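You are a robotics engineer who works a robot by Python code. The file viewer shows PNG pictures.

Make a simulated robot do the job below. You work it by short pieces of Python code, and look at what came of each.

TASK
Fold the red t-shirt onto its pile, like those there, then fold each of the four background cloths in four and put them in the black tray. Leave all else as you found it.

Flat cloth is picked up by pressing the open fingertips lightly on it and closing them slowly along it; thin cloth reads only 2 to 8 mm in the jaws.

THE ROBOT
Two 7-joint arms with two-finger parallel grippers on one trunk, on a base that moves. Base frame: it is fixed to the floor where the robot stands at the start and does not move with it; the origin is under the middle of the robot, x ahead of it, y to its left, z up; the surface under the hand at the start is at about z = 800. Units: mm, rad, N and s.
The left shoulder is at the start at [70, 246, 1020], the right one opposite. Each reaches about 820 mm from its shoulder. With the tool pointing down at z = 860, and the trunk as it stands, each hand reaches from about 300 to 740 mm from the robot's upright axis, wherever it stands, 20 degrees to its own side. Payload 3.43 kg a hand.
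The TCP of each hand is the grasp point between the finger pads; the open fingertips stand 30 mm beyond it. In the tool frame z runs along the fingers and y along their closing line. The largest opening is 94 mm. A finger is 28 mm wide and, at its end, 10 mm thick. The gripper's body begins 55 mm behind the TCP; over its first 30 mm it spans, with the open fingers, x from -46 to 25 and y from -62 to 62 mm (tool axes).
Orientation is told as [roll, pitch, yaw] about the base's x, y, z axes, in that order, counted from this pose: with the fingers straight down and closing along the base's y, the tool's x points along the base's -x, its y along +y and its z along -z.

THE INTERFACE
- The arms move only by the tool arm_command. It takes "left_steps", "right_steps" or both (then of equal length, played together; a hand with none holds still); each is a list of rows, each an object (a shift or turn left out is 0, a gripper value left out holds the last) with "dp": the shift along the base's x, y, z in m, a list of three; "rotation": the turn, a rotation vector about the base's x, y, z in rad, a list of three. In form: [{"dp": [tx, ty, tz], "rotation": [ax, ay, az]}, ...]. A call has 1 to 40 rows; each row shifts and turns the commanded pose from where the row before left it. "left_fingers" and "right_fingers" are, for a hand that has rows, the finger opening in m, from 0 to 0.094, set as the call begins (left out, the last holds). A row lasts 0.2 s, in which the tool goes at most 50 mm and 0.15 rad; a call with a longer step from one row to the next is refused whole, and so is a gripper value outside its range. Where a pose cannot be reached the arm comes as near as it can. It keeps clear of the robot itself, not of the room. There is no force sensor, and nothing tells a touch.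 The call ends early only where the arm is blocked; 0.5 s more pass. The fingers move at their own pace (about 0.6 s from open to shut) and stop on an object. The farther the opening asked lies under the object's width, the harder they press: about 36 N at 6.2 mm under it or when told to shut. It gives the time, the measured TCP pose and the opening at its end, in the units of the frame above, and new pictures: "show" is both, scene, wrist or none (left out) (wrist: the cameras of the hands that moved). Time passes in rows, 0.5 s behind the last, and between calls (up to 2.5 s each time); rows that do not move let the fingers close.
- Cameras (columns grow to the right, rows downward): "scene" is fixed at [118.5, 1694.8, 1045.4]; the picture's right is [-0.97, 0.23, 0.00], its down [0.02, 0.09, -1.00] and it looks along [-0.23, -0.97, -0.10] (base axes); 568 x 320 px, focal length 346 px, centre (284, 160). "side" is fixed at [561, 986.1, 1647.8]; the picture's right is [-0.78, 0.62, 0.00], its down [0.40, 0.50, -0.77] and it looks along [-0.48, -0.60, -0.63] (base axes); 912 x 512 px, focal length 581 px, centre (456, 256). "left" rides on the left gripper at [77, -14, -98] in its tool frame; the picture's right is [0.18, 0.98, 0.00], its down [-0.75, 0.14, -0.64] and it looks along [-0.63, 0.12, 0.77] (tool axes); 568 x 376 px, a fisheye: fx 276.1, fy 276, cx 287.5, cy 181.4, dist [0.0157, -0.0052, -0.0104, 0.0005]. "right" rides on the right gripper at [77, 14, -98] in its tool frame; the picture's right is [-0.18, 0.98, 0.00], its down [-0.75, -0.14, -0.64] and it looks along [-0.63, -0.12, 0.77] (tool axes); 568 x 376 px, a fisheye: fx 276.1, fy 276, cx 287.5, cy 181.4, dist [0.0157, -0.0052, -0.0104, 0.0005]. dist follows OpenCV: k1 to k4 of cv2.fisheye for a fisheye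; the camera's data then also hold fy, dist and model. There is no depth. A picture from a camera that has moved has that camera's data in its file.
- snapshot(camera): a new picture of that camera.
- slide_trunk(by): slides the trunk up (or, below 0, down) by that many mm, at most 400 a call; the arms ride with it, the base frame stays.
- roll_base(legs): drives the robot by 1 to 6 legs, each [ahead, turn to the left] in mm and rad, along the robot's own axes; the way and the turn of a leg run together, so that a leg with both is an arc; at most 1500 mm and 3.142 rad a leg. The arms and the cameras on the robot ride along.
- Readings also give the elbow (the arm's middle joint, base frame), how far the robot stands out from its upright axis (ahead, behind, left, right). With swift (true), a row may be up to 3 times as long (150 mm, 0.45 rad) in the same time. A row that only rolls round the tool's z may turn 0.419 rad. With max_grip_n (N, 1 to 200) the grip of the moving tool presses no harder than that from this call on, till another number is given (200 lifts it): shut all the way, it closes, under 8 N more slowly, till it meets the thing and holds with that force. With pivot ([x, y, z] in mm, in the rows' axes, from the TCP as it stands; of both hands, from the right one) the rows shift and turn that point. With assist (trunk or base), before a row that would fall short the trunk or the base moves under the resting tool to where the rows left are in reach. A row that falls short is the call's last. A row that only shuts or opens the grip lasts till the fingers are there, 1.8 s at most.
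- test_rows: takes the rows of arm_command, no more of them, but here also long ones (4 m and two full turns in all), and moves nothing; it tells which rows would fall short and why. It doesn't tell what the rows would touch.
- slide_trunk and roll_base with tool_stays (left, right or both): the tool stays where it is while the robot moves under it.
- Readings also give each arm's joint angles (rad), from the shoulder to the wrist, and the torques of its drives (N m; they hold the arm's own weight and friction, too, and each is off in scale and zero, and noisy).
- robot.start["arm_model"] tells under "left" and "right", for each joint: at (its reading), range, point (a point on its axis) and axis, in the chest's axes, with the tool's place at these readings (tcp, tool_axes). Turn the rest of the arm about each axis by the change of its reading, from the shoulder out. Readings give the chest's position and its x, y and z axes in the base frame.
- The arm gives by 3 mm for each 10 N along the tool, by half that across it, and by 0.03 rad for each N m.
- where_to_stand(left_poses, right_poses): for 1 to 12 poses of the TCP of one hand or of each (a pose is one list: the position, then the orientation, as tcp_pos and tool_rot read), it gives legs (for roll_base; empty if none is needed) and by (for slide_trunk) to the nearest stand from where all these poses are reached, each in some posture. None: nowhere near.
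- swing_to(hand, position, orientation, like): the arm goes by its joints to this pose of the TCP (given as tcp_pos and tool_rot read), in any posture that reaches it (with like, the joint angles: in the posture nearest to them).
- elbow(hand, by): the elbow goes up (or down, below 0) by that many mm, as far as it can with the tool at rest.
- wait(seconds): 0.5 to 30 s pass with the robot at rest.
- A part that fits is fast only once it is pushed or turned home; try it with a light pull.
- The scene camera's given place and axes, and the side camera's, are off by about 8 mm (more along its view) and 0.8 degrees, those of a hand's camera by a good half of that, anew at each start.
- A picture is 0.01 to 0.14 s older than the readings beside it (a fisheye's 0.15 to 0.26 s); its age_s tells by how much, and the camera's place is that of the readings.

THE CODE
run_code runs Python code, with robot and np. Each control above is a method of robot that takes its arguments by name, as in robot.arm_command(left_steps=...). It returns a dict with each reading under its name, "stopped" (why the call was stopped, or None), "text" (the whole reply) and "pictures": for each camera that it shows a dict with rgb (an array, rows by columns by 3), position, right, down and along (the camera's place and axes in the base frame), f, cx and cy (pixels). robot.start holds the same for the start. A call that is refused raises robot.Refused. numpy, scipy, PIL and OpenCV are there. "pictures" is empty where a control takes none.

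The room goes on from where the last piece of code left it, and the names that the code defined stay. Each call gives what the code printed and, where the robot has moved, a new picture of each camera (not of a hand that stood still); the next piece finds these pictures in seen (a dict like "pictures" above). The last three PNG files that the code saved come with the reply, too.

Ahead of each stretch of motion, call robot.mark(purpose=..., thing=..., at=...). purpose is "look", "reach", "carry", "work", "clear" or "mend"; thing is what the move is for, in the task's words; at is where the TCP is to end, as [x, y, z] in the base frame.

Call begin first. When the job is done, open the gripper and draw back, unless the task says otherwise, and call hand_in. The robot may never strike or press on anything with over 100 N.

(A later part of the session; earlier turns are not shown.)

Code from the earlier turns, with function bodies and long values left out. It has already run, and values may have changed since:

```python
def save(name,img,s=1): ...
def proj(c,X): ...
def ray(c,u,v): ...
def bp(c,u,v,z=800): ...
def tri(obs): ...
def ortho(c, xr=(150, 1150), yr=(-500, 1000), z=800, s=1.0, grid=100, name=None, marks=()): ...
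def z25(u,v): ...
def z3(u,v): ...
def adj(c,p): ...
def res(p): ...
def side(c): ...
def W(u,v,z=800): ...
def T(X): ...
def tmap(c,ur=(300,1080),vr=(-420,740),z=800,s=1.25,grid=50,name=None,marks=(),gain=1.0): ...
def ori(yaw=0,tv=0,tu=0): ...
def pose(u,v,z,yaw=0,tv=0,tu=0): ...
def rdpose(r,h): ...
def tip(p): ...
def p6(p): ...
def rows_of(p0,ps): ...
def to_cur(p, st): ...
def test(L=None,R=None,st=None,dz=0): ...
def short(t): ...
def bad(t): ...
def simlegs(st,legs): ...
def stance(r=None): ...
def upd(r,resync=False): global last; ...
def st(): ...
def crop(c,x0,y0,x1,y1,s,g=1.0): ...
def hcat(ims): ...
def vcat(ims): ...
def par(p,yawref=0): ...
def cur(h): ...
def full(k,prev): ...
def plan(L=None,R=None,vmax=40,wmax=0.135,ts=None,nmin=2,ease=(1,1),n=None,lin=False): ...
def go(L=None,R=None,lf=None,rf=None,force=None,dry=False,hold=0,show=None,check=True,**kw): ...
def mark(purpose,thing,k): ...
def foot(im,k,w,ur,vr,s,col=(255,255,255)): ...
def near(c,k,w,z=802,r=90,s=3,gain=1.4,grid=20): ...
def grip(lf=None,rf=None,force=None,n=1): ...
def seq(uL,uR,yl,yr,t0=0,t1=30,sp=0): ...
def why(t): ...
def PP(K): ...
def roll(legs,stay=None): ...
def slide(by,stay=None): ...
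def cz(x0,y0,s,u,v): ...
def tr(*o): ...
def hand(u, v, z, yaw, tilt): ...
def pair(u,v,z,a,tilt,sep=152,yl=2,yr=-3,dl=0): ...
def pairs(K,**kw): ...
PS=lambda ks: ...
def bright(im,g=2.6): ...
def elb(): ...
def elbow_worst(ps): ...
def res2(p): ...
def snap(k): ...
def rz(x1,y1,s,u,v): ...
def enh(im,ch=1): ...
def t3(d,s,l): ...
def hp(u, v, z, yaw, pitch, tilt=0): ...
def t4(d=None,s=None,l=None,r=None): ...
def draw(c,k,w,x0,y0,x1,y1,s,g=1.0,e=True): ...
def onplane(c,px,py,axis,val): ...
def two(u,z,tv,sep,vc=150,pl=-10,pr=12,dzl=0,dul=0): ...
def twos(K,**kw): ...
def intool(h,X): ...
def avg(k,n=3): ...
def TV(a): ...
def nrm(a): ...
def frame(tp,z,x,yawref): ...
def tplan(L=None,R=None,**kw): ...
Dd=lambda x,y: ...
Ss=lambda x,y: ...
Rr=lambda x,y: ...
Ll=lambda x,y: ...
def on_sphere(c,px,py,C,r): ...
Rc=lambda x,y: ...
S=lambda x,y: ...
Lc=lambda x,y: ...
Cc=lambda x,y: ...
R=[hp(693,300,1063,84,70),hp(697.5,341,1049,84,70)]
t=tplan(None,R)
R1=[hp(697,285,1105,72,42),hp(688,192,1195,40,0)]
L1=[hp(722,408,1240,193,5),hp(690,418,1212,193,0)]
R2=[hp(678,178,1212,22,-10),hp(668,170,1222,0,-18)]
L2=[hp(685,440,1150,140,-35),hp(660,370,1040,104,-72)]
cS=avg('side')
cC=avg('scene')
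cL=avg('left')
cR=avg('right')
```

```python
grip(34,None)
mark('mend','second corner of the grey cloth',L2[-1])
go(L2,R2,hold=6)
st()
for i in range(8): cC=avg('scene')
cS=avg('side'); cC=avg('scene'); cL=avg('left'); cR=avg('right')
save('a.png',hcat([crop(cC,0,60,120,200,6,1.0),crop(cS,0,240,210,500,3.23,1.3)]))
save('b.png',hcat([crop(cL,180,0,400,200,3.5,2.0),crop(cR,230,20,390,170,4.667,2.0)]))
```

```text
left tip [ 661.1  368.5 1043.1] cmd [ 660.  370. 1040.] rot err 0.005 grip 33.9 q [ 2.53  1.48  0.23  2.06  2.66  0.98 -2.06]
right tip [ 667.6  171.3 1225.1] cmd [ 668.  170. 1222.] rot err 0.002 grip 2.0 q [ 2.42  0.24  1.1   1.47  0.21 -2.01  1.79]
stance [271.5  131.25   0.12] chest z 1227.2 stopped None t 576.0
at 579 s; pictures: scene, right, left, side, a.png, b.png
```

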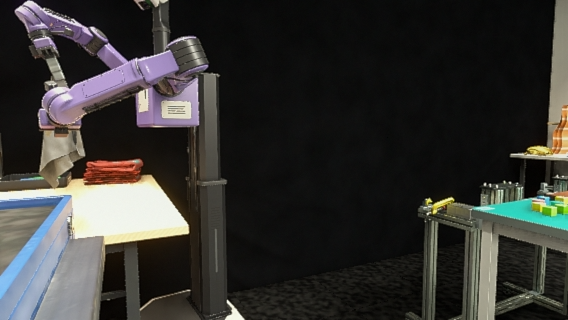

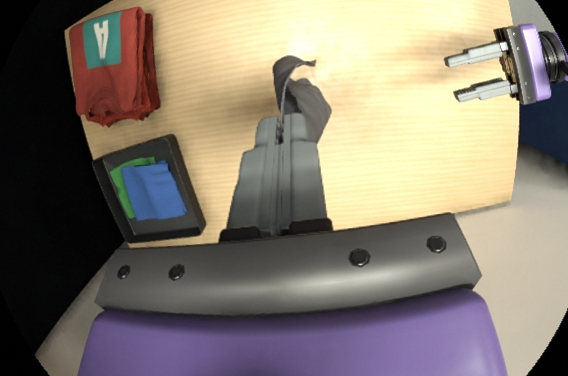

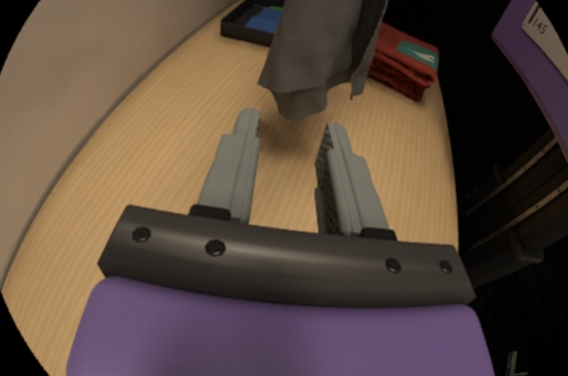

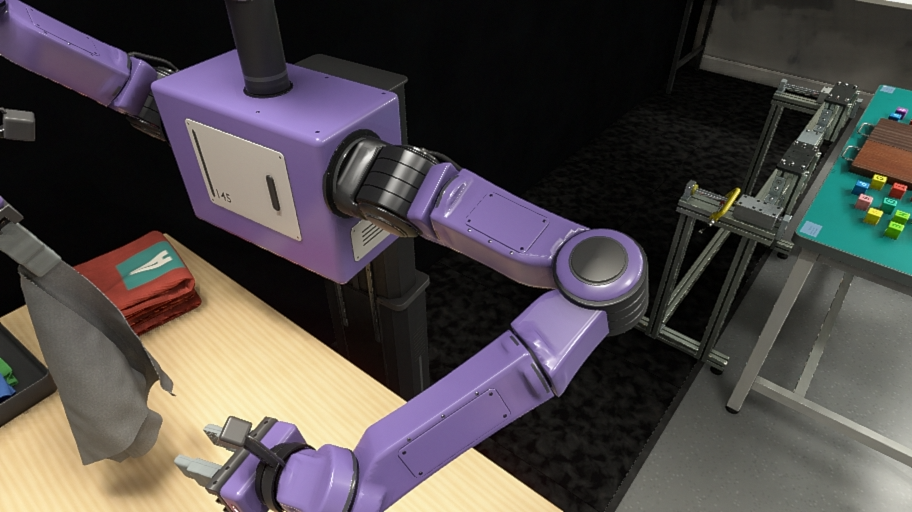

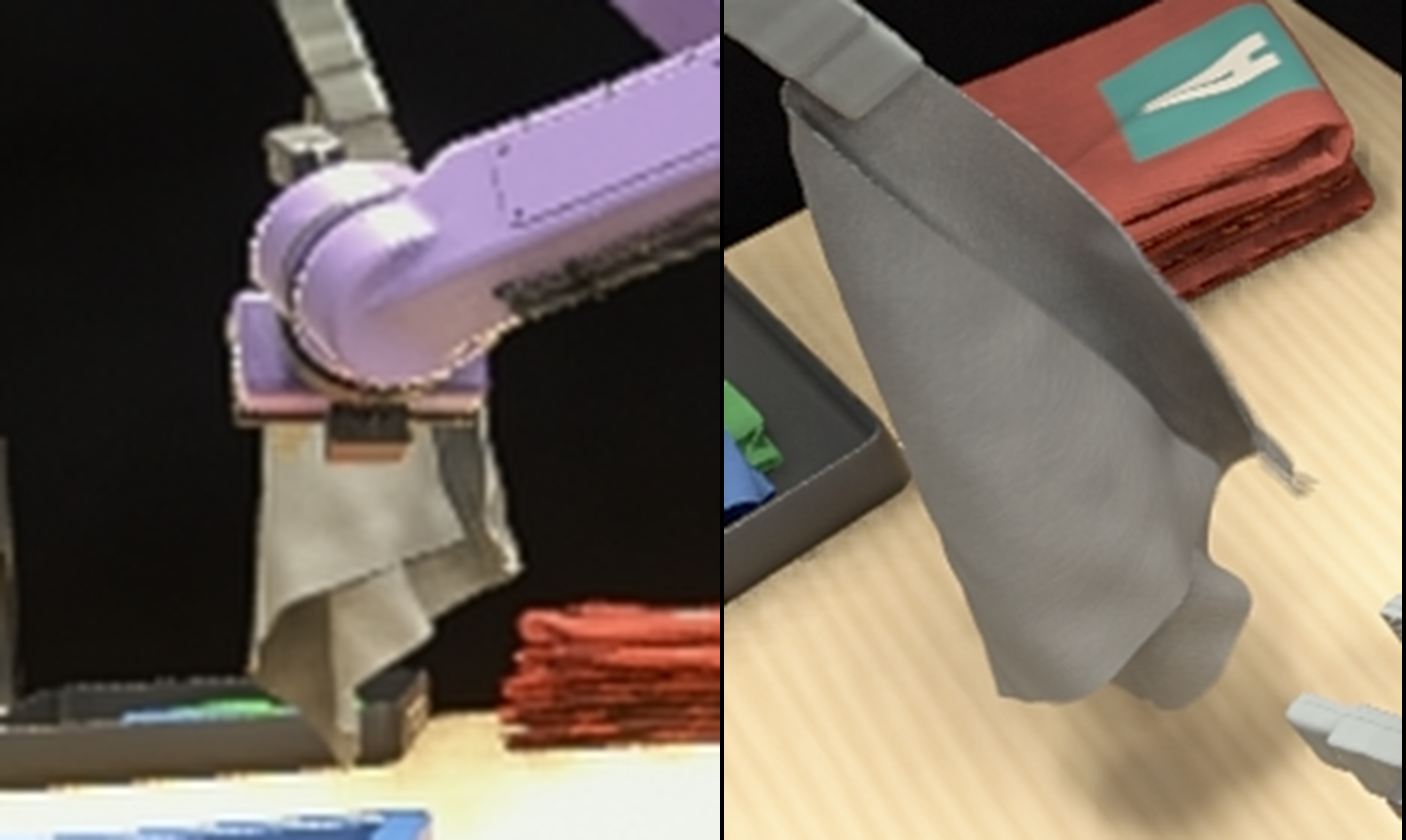

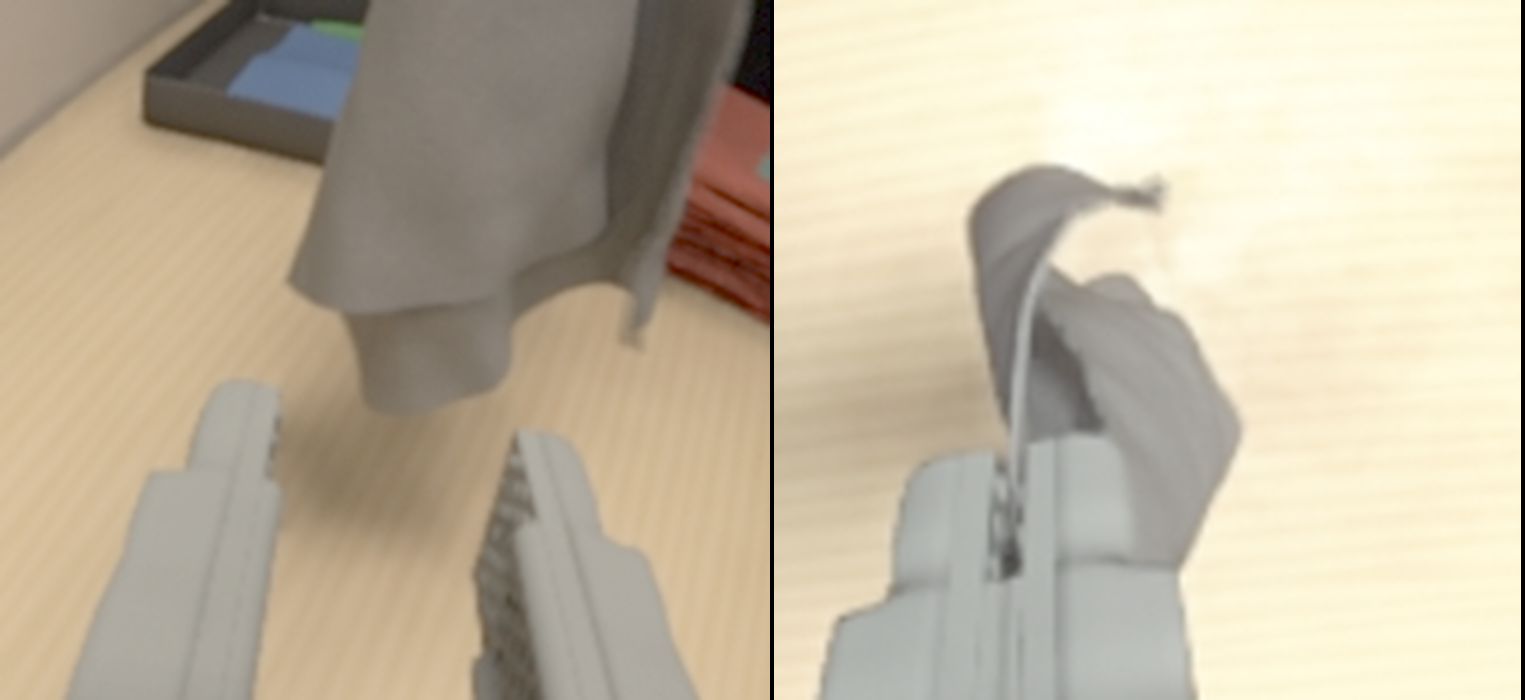

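```python
for i in range(5): cC=avg('scene')
cS=avg('side',5); cC=avg('scene',5); cL=avg('left',5); cR=avg('right',5)
save('a.png',hcat([crop(cC,30,125,100,195,12,1.0),crop(cS,90,330,190,470,6,1.9)]))
save('b.png',hcat([crop(cL,290,0,400,120,7,2.6),tmap(cR,ur=(590,750),vr=(110,270),z=975,s=5.25,grid=10,gain=1.8)]))
```

```text
at 580 s; pictures: a.png, b.png
```

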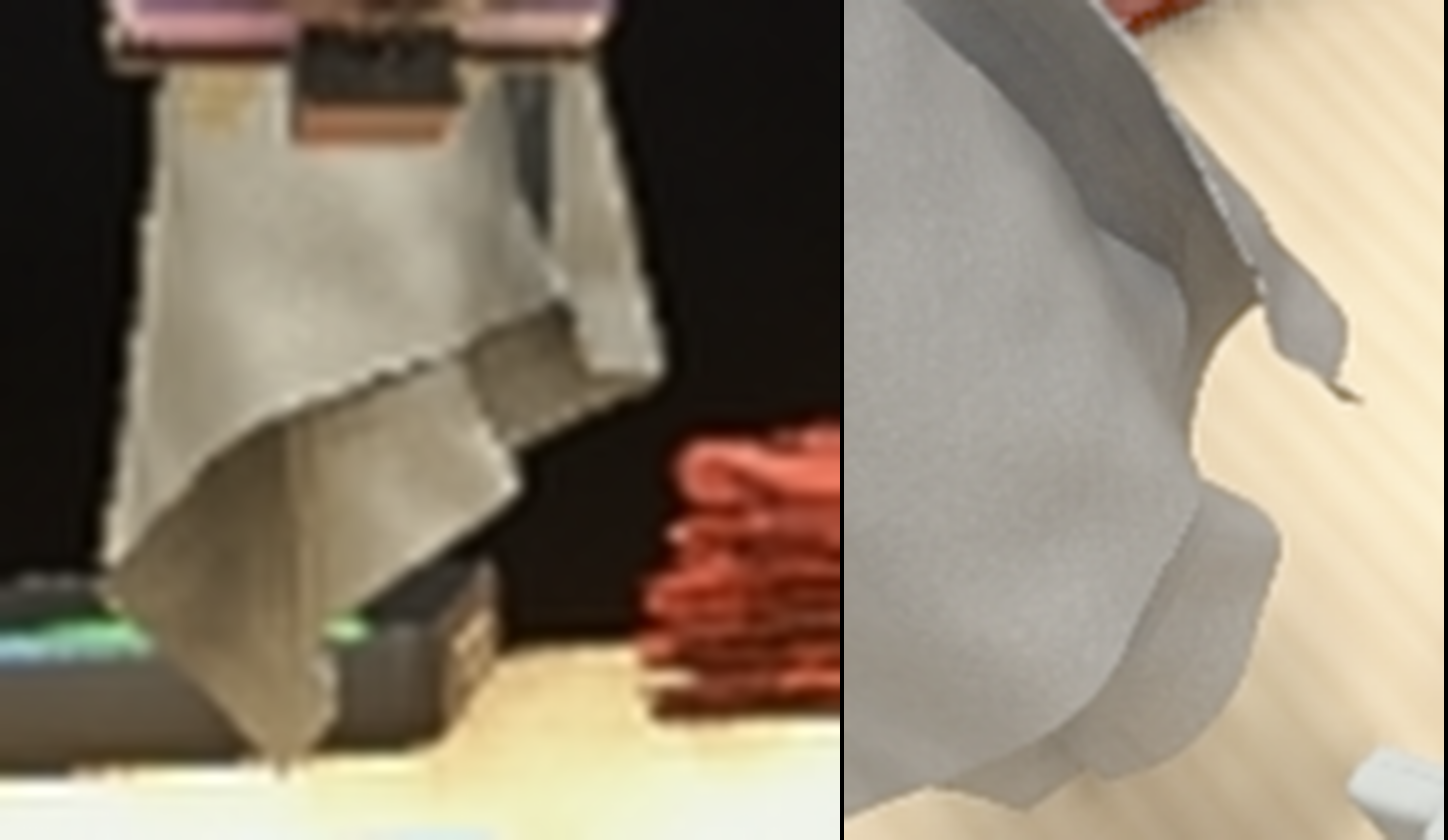

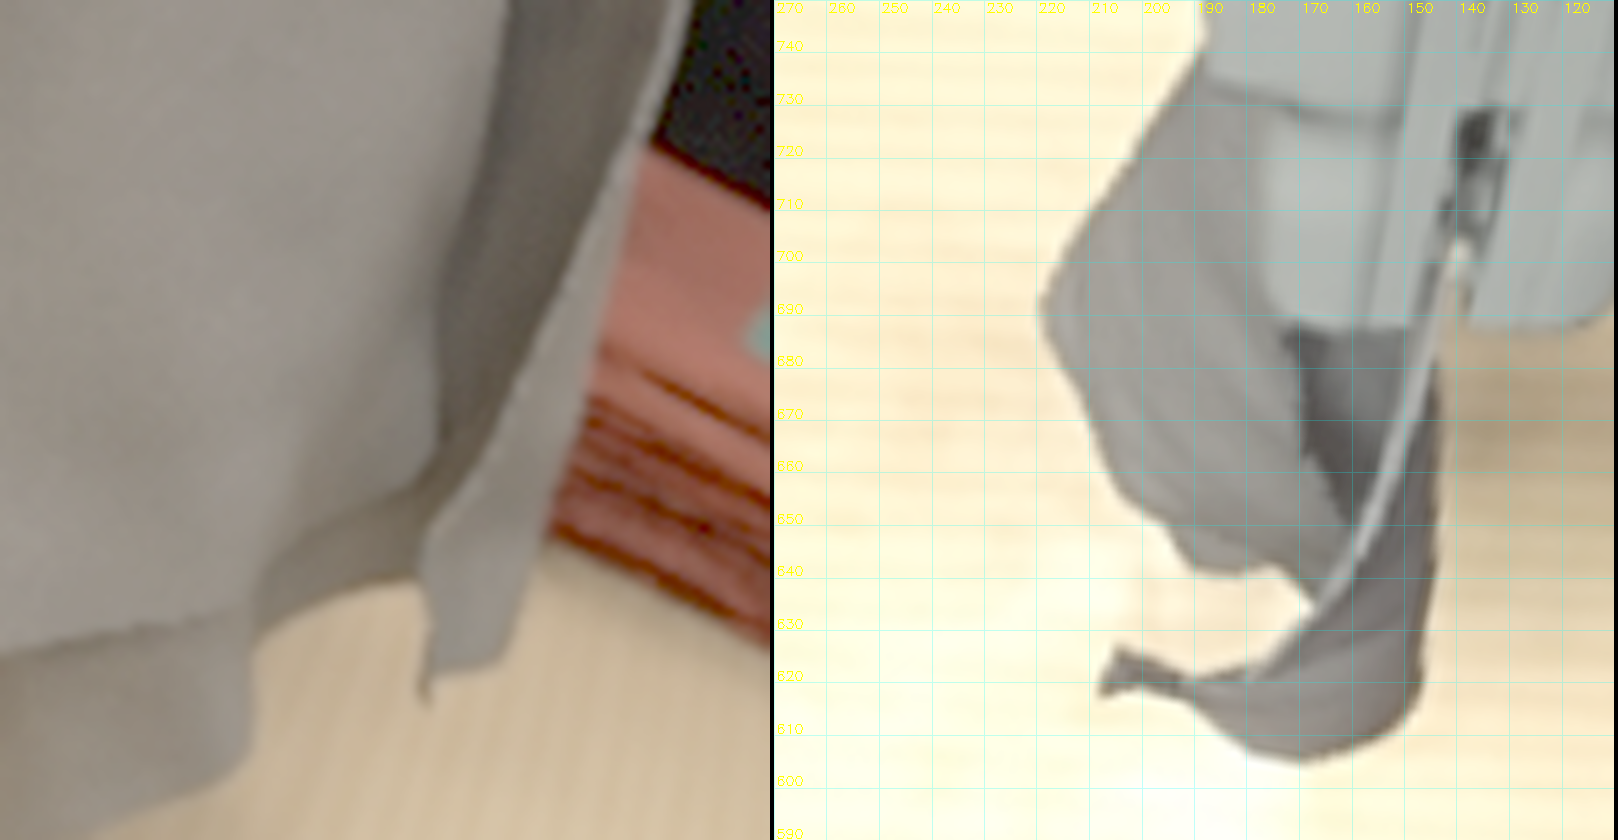

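```python
A=tr((cL,cz(290,0,7,427,705)),(cS,cz(90,330,6,1362-844,402)),(cC,cz(30,125,12,592,378))); print('A',A, np.round(onplane(cR,*proj(cR,W(618,208,975)),2,A[0][2])) if False else '')
print('A-edge up',tr((cL,cz(290,0,7,422,545)),(cS,cz(90,330,6,1262-844,298))))
def two2(u,z,tv,sep,vc,pr=-66,pl=-12,dzr=12,dul=0,tr_=None):
    return hp(u+dul,vc+sep/2,z,90,pl,tv), hp(u,vc-sep/2,z+dzr,-90,pr,tv if tr_ is None else tr_)
for vc in (300,340):
    Ls=[hp(628,188,975,97,-74),hp(680,280,1000,98,-66),hp(750,390,1045,96,-42)]
    Rs=[hp(668,170,1222,0,-18),hp(690,190,1215,-20,-24),hp(740,200,1185,-55,-44)]
    K=[two2(815,1108,0,255,vc),two2(755,1072,3,255,vc),two2(660,1035,10,255,vc),two2(585,975,18,255,vc),two2(520,930,27,255,vc),
       two2(561,914,30,255,vc),two2(618,872,33,255,vc,pr=-62),two2(686,820,39,255,vc,pr=-56,dzr=22,tr_=32)]
    print(vc,tplan(Ls+[k[0] for k in K],Rs+[k[1] for k in K]))
```

```text
A (array([618.2, 200.5, 954.2]), array([3.1, 3.1, 1.5])) 
A-edge up (array([624.6, 180.7, 977.2]), array([5.5, 5.5]))
300 ('right hand would fall short: row 32, 33, 34 (row 32: joint 4 at its end (1 is at the shoulder); short by 27.0 mm and 0.052 rad; another posture of the arm reaches the last pose; with assist the robot looks for a place from which the rows are in reach)', -355)
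340 ('every row is in reach', -322)
at 580 s; pictures: scene, side
```

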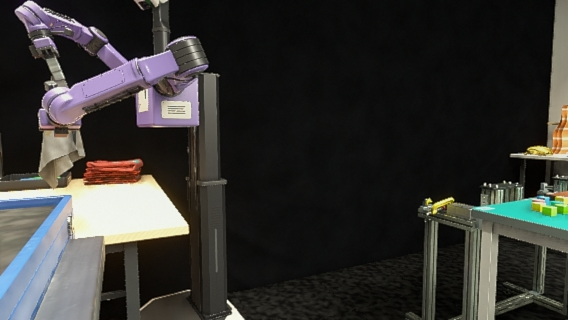

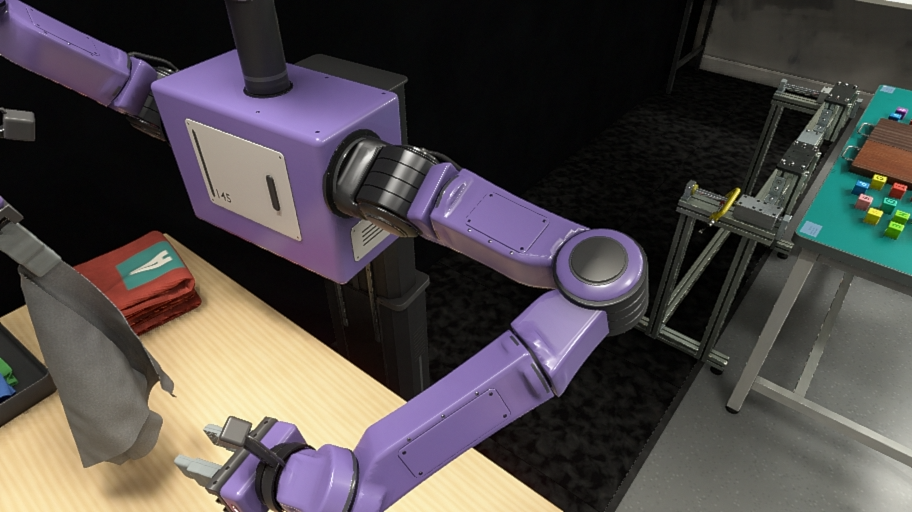

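```python
cR=avg('right',3)
Ar=cz(230,20,4.667,1160-774,190)
print(tr((cL,cz(290,0,7,427,705)),(cC,cz(30,125,12,592,378)),(cR,Ar)))
L=[hp(632,280,990,96,-73),hp(619,226,971,91,-74)]
print(tplan(L+[hp(619.5,184,959,91,-74)],None))
mark('mend','second corner of the grey cloth',hp(619.5,184,959,91,-74))
go(L,None,lf=28,hold=1)
st()
cS=avg('side'); cL=avg('left'); cR=avg('right'); cC=avg('scene')
save('a.png',hcat([crop(cL,220,20,380,200,5,2.4),crop(cR,270,20,370,120,9,1.8)]))
save('b.png',crop(cS,110,340,240,460,7,1.6))
```

```text
(array([618.6, 201. , 955. ]), array([2.6, 2. , 2.2]))
('every row is in reach', None)
left tip [619.9 223.5 974.3] cmd [619. 226. 971.] rot err 0.004 grip 27.9 q [ 1.52  1.13  1.    2.09  2.86  0.7  -2.25]
right tip [ 667.3  171.6 1225.1] cmd [ 668.  170. 1222.] rot err 0.002 grip 2.0 q [ 2.41  0.24  1.11  1.48  0.21 -2.    1.79]
stance [271.52 131.35   0.12] chest z 1228.8 stopped None t 581.3
at 582 s; pictures: scene, left, side, a.png, b.png
```

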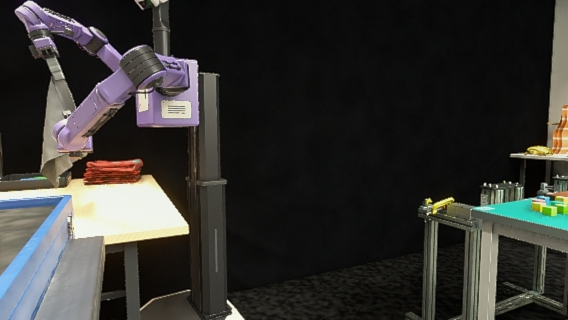

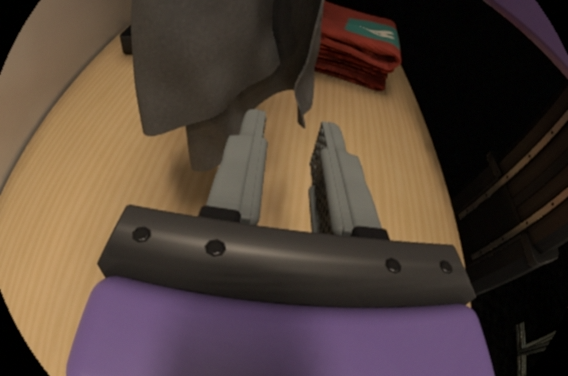

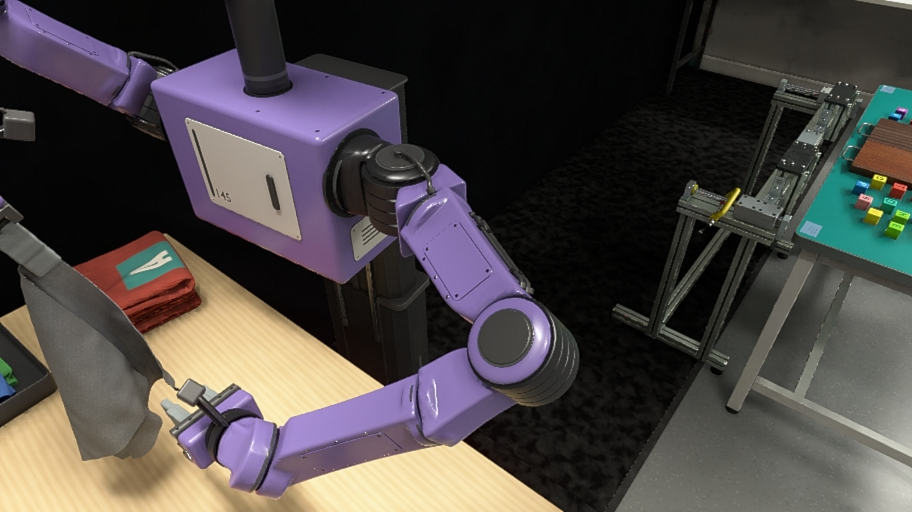

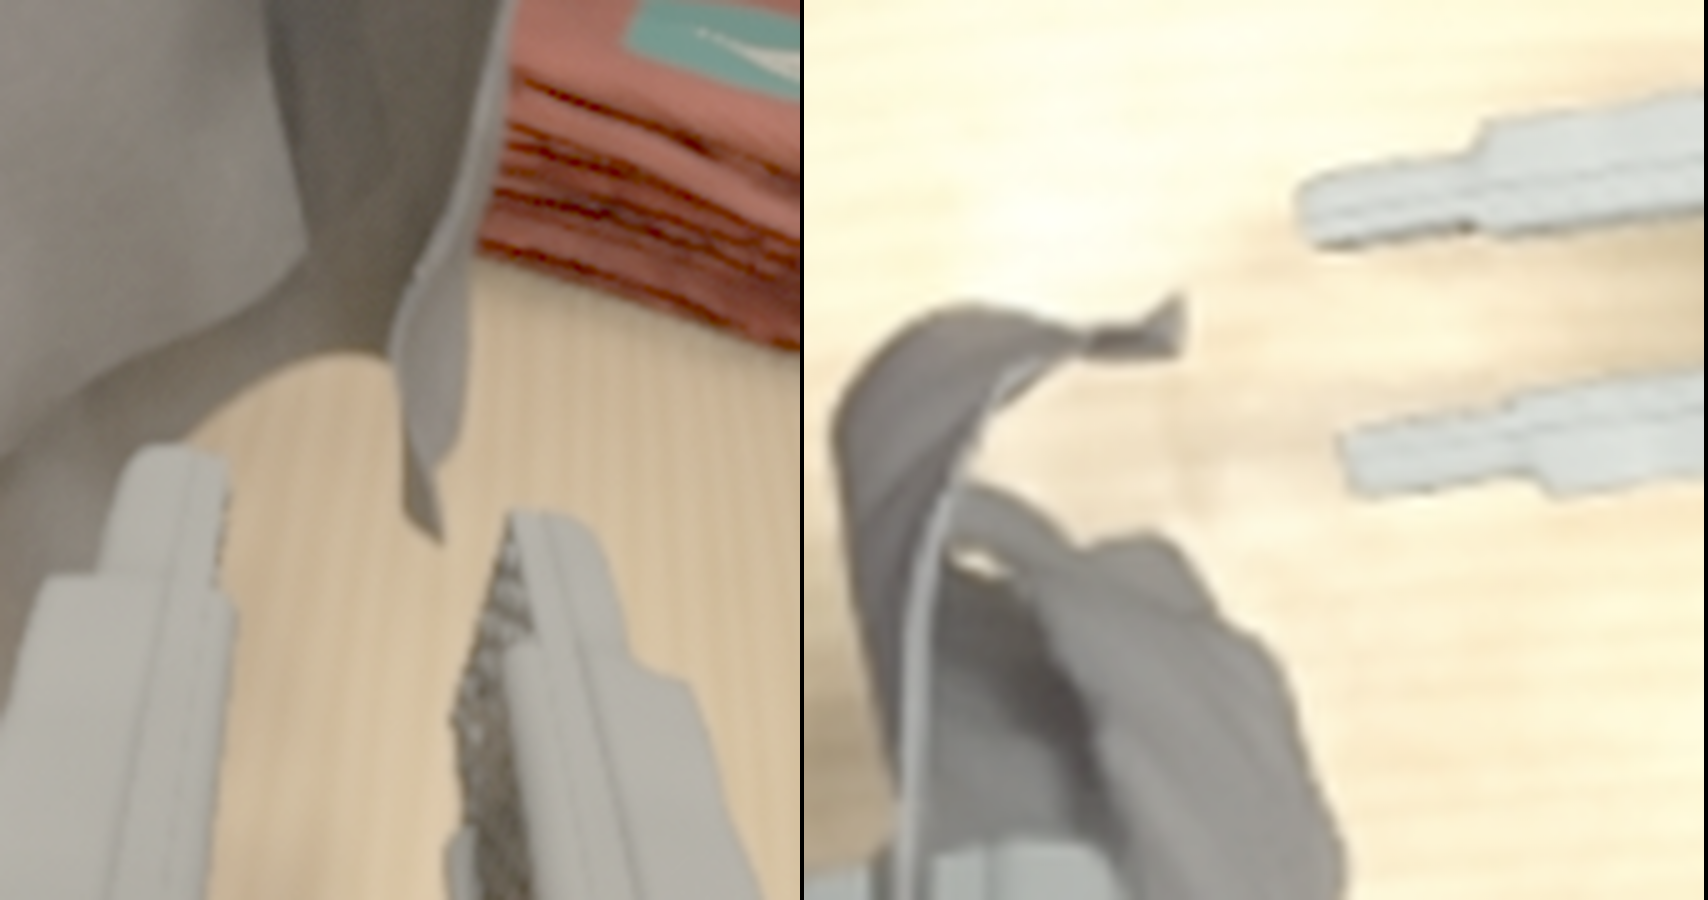

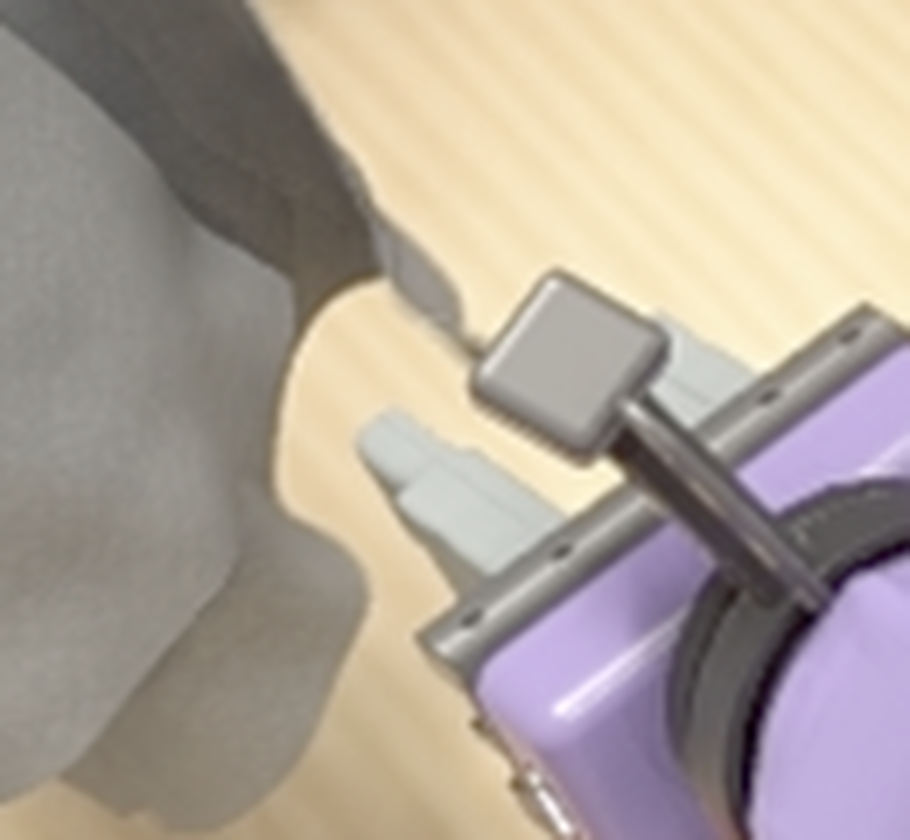

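```python
A=tr((cL,cz(220,20,5,443,547)),(cR,cz(270,20,9,1183-804,292))); print(A,intool('left',A[0]))
a=np.array([0.017,-0.961,-0.276]); n=np.array([0.005,-0.276,0.961])
p=A[0]+21*a+12*n+np.array([0.5,2,-3.3]); print(p)
L=[hp(p[0],p[1],p[2],91,-74)]
go(L,None,vmax=15,hold=1)
st()
cL=avg('left'); cR=avg('right')
save('a.png',hcat([crop(cL,220,40,380,220,5,2.4),crop(cR,270,20,370,120,9,1.8)]))
```

```text
(array([605. , 203. , 964.6]), array([0.1, 0.1])) [-3.7 15.2 52.2]
[605.92 181.51 967.04]
left tip [607.4 181.5 969.8] cmd [605.9 181.5 967. ] rot err 0.004 grip 27.9 q [ 1.36  1.07  1.15  2.14  2.79  0.55 -2.12]
right tip [ 667.8  171.1 1225. ] cmd [ 668.  170. 1222.] rot err 0.002 grip 2.0 q [ 2.42  0.24  1.11  1.47  0.21 -2.01  1.8 ]
stance [271.52 131.35   0.12] chest z 1226.6 stopped None t 584.3
at 584 s; pictures: scene, left, side, a.png
```

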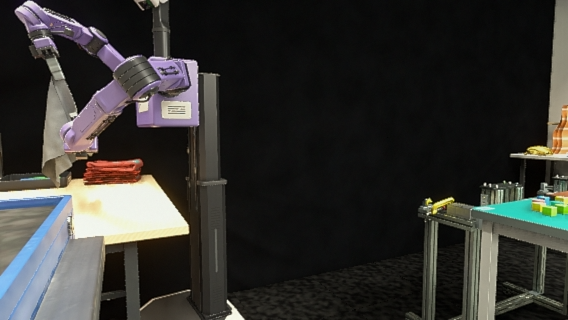

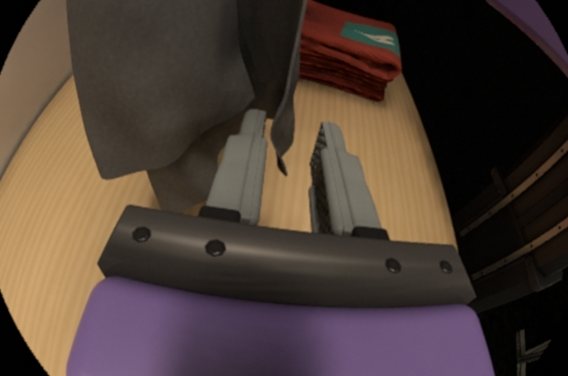

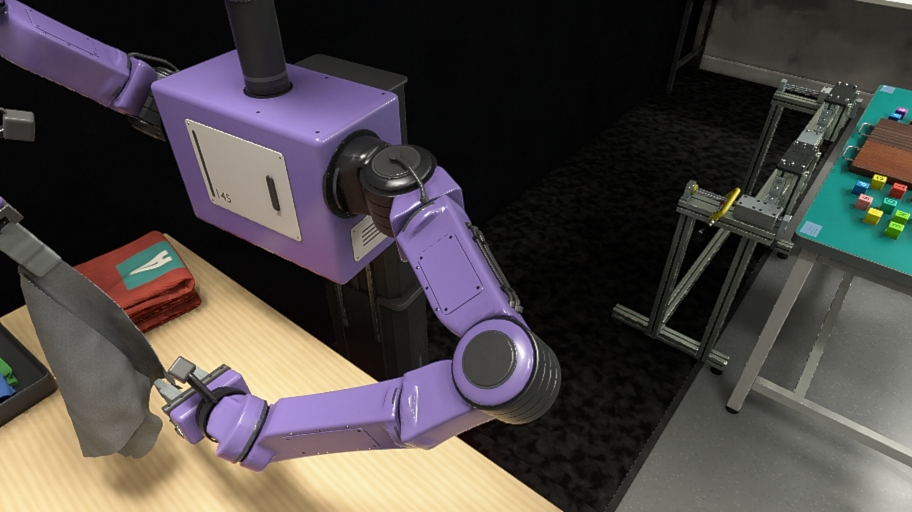

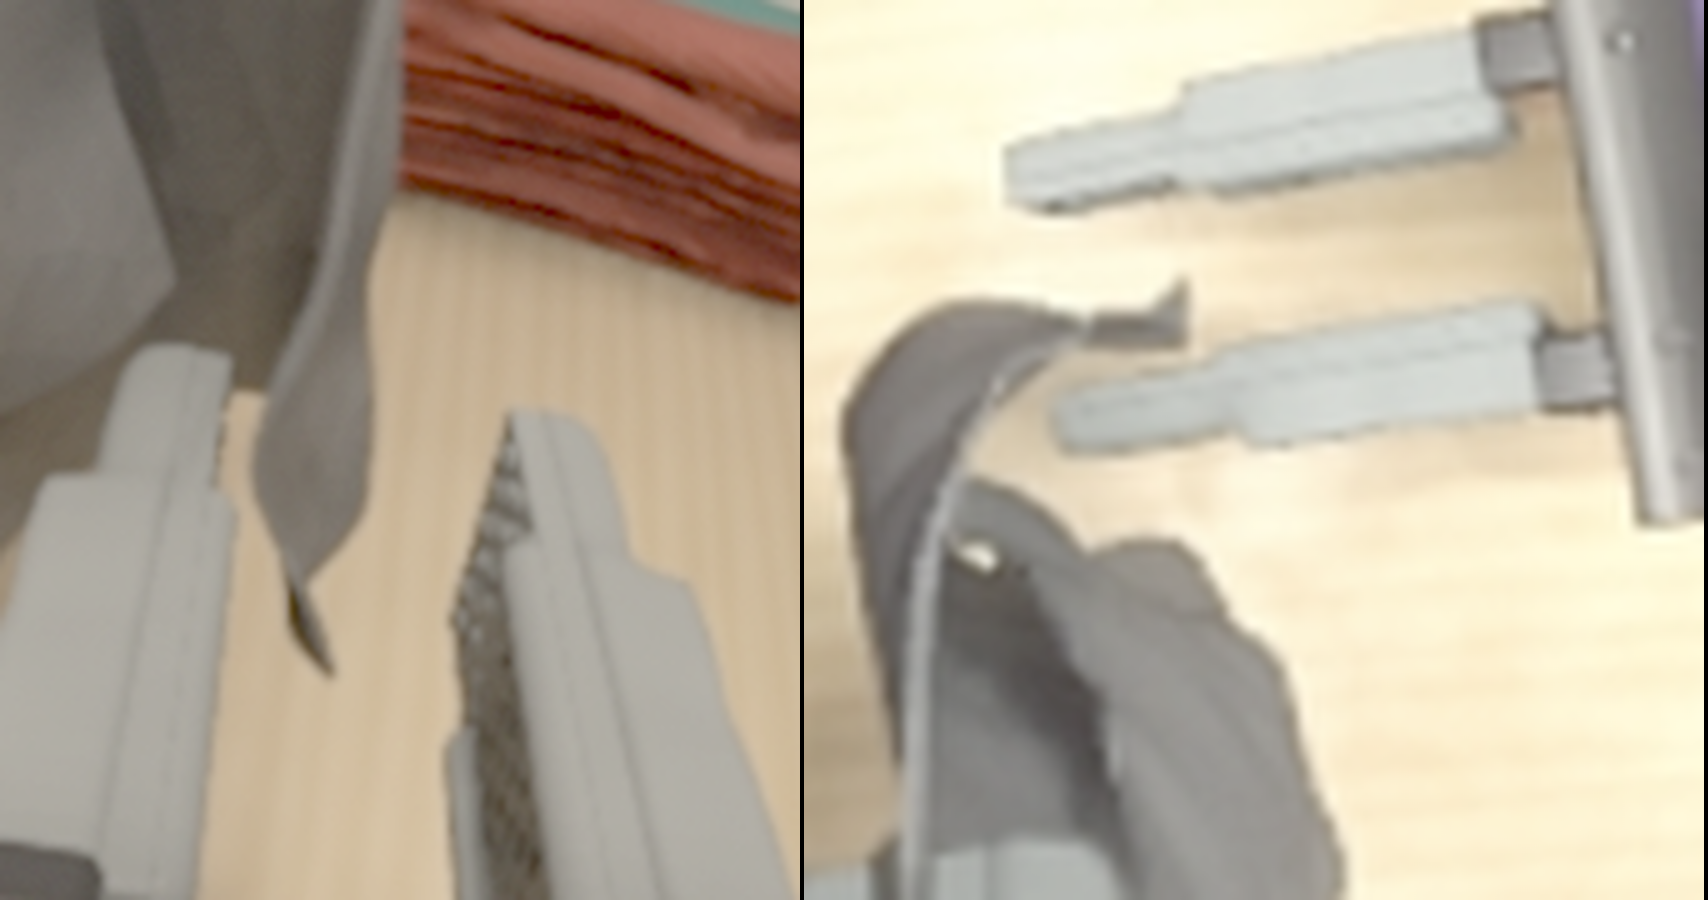

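```python
A=tr((cL,cz(220,40,5,335,678)),(cR,cz(270,20,9,1185-804,280))); print(A,intool('left',A[0]))
grip(0,None,40,n=2)
l,r=two2(815,1108,0,250,340)
L=[hp(660,270,995,93,-68),hp(745,385,1045,93,-42),l]
R=[hp(690,185,1215,-20,-24),hp(745,200,1185,-55,-44),r]
t=tplan(L,R); print(t)
if t[0].startswith('every') and t[1]>-355:
    mark('work','grey cloth (spread it by two corners)',l)
    go(L,R,hold=4)
st()
for i in range(4): cC=avg('scene')
cS=avg('side'); cL=avg('left'); cR=avg('right')
save('a.png',hcat([crop(cL,130,0,430,230,2.5,1.8),crop(cR,130,0,430,230,2.5,1.5)]))
```

```text
(array([604.1, 203.3, 969.6]), array([0.5, 0.5])) [-6.2  2.9  9.1]
('every row is in reach', -256)
left tip [ 814.6  462.9 1110.2] cmd [ 815.  465. 1108.] rot err 0.004 grip 2.2 q [ 2.09  0.77  1.05  1.32  1.61  1.77 -1.81]
right tip [ 814.4  216.7 1122.1] cmd [ 815.  215. 1120.] rot err 0.002 grip 2.0 q [ 2.03  0.64  0.93  1.68  0.31 -0.65  1.71]
stance [271.52 131.35   0.12] chest z 1226.7 stopped None t 590.1
at 592 s; pictures: scene, right, left, side, a.png
```

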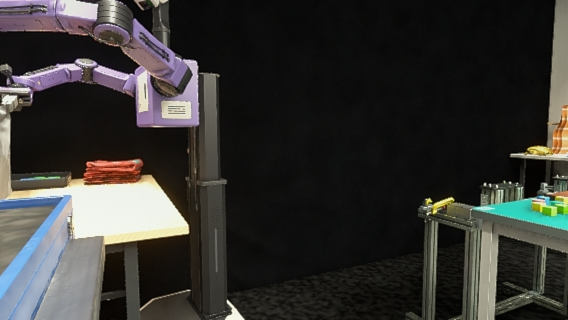

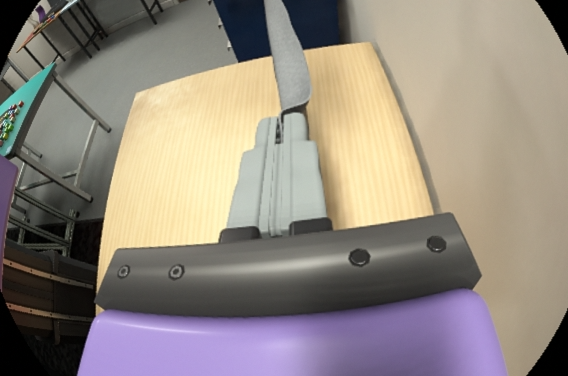

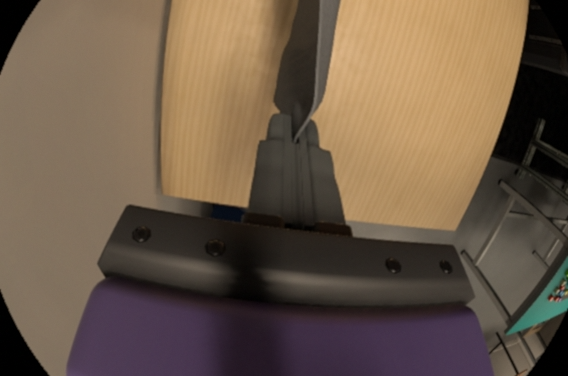

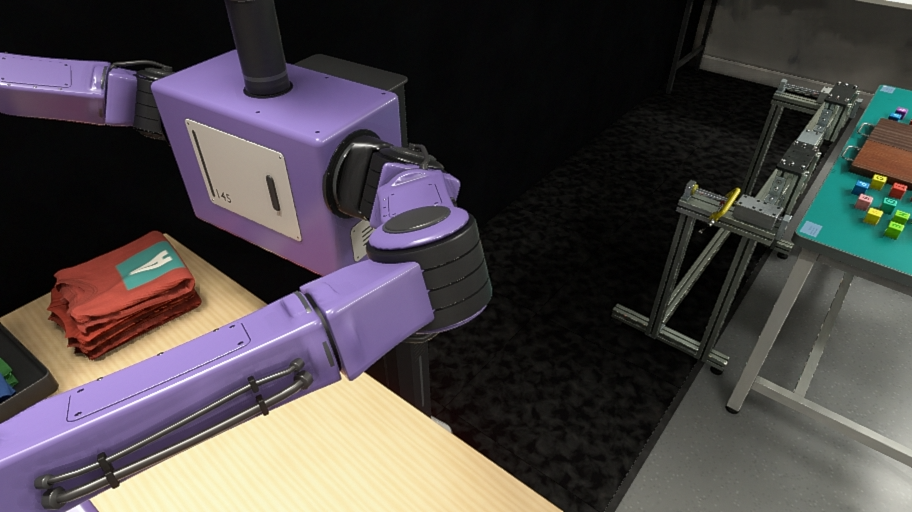

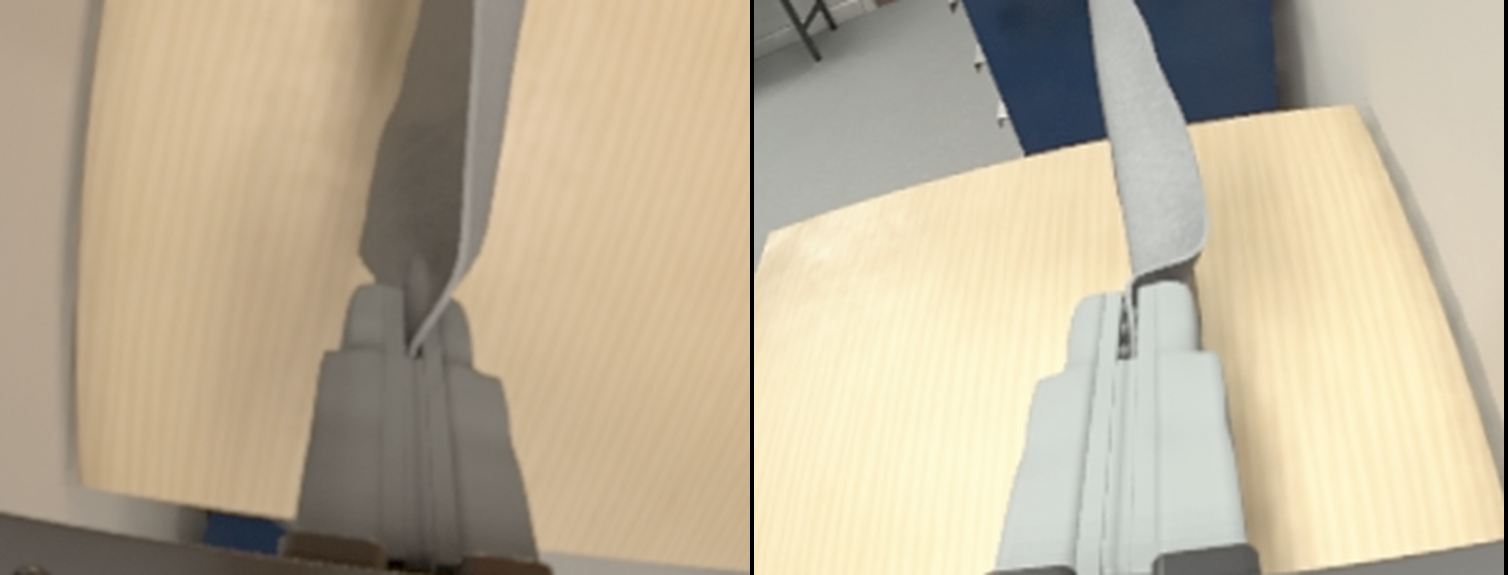

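```python
K=[two2(755,1072,3,262,340),two2(660,1035,10,265,340),two2(585,975,18,265,340),two2(520,930,27,265,340)]
L=[k[0] for k in K]; R=[k[1] for k in K]
t=tplan(L,R); print(t)
if t[0].startswith('every') and t[1]>-355:
    mark('work','grey cloth (lay its lower half flat)',L[-1])
    go(L,R,vmax=30,hold=2)
st(); elb()
cS=avg('side'); cL=avg('left'); cR=avg('right'); cC=avg('scene')
save('a.png',hcat([tmap(cS,ur=(440,780),vr=(140,540),z=802,s=2,grid=20)]))
save('b.png',hcat([tmap(cL,ur=(440,780),vr=(140,540),z=802,s=2,grid=20,gain=1.6),tmap(cR,ur=(440,780),vr=(140,540),z=802,s=2,grid=20)]))
```

```text
('every row is in reach', -326)
left tip [520.5 470.6 933.1] cmd [520.  472.5 930. ] rot err 0.001 grip 2.2 q [ 2.1   1.41  0.69  2.15  1.31  1.82 -1.57]
right tip [519.3 209.2 944. ] cmd [520.  207.5 942. ] rot err 0.006 grip 2.0 q [ 1.18  0.9   0.98  2.5  -0.79  0.61  0.83]
stance [271.52 131.35   0.12] chest z 1227.0 stopped None t 594.9
elbows [ 342.  678. 1237.] [ 571. -293. 1137.]
at 595 s; pictures: scene, right, left, side, a.png, b.png
```

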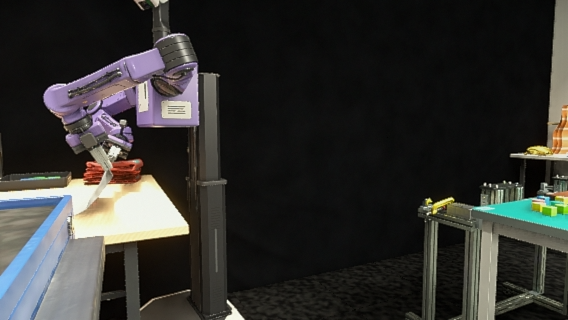

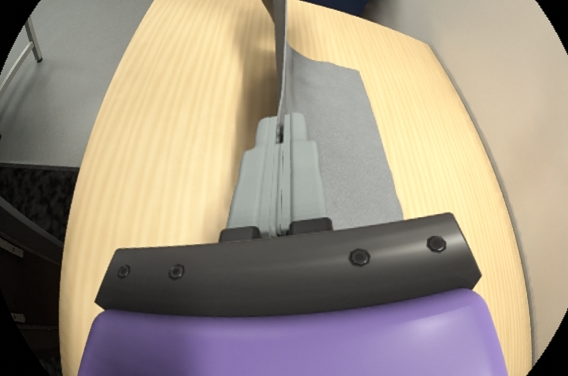

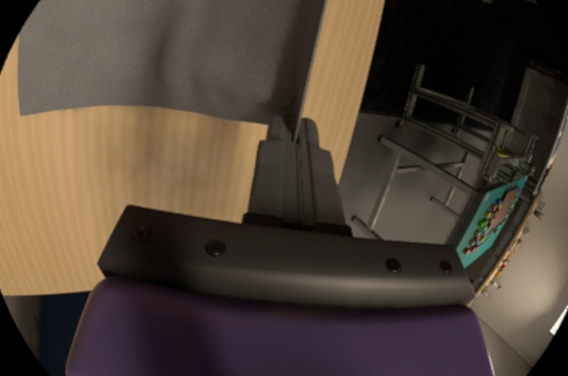

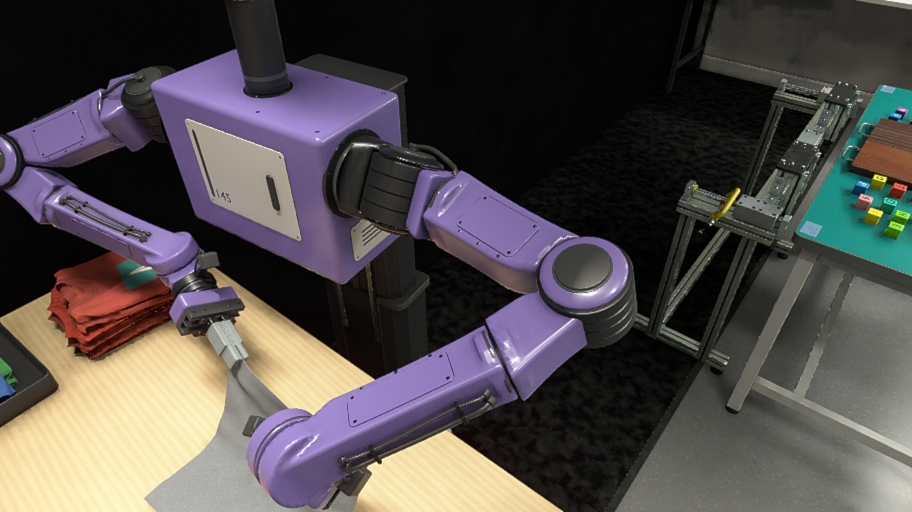

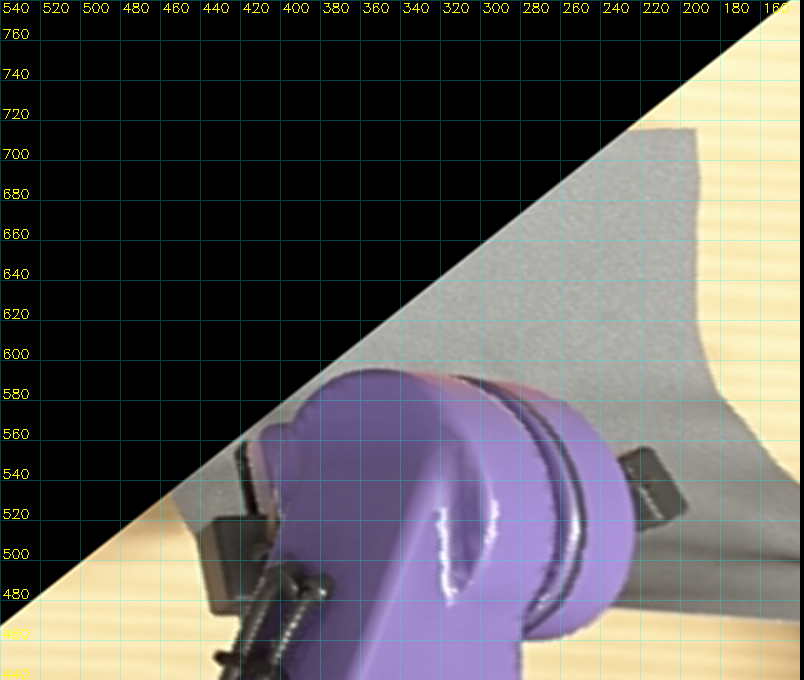

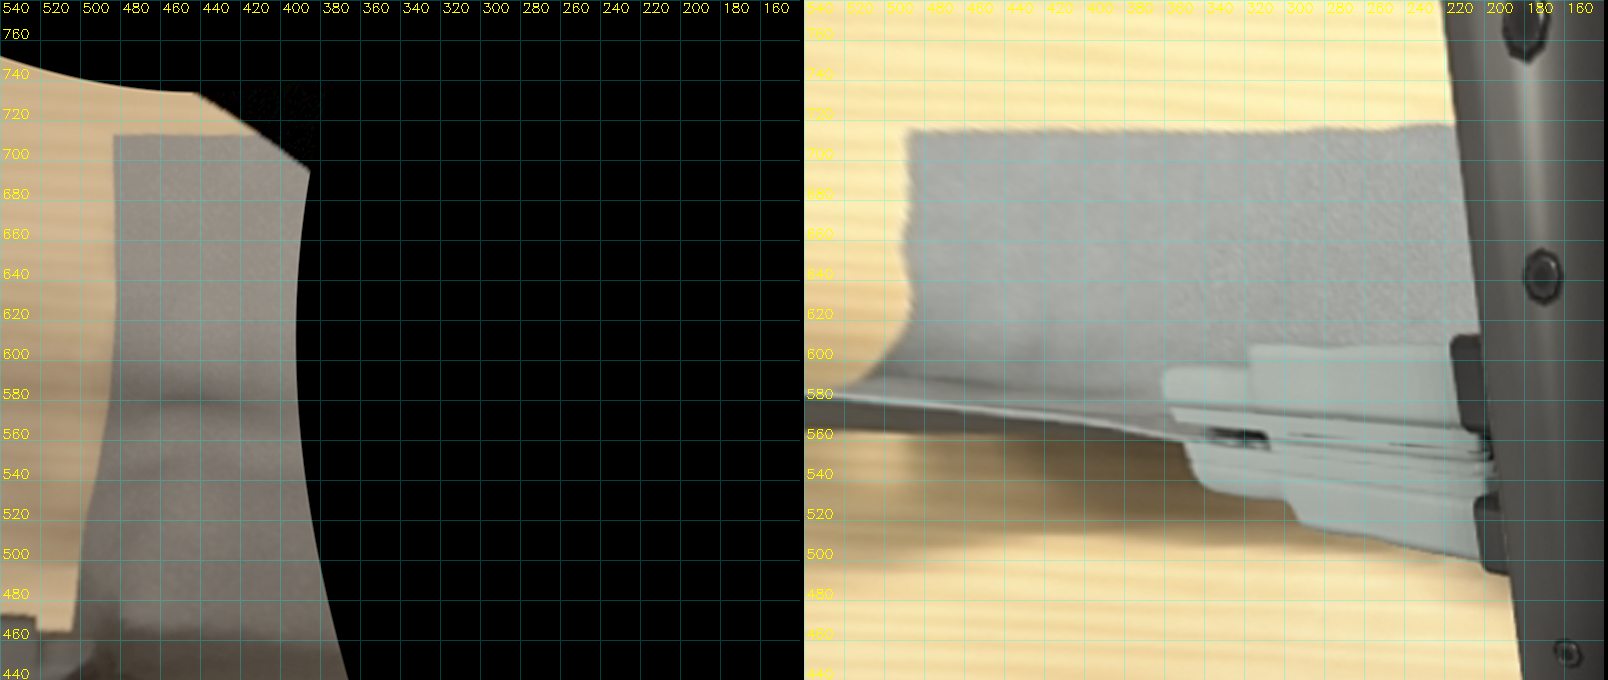

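```python
K=[two2(565,914,30,265,339),two2(625,870,33,265,339,pr=-62,dzr=12,dul=2),two2(691,815,39,265,339,pr=-55,dzr=16,dul=6,tr_=32)]
L=[k[0] for k in K]; R=[k[1] for k in K]
t=tplan(L,R); print(t)
if t[0].startswith('every') and t[1]>-355:
    mark('work','grey cloth (first fold)',L[-1])
    go(L,R,vmax=30,hold=1)
st(); elb()
cS=avg('side'); cL=avg('left'); cR=avg('right'); cC=avg('scene')
save('a.png',hcat([tmap(cS,ur=(520,780),vr=(140,540),z=804,s=2,grid=20)]))
save('b.png',hcat([tmap(cL,ur=(520,780),vr=(140,540),z=804,s=2,grid=20,gain=1.6),tmap(cR,ur=(520,780),vr=(140,540),z=804,s=2,grid=20)]))
```

```text
('every row is in reach', -325)
left tip [697.6 470.4 817.3] cmd [697.  471.5 815. ] rot err 0.005 grip 2.2 q [ 1.46  0.48  0.83  0.87  1.76  1.91 -2.08]
right tip [690.2 208.5 833.8] cmd [691.  206.5 831. ] rot err 0.006 grip 2.0 q [ 1.2   0.72  1.08  1.92 -0.73  0.36  1.05]
stance [271.52 131.35   0.12] chest z 1227.0 stopped None t 597.7
elbows [ 562.  528. 1174.] [ 597. -249. 1127.]
at 598 s; pictures: scene, right, left, side, a.png, b.png
```

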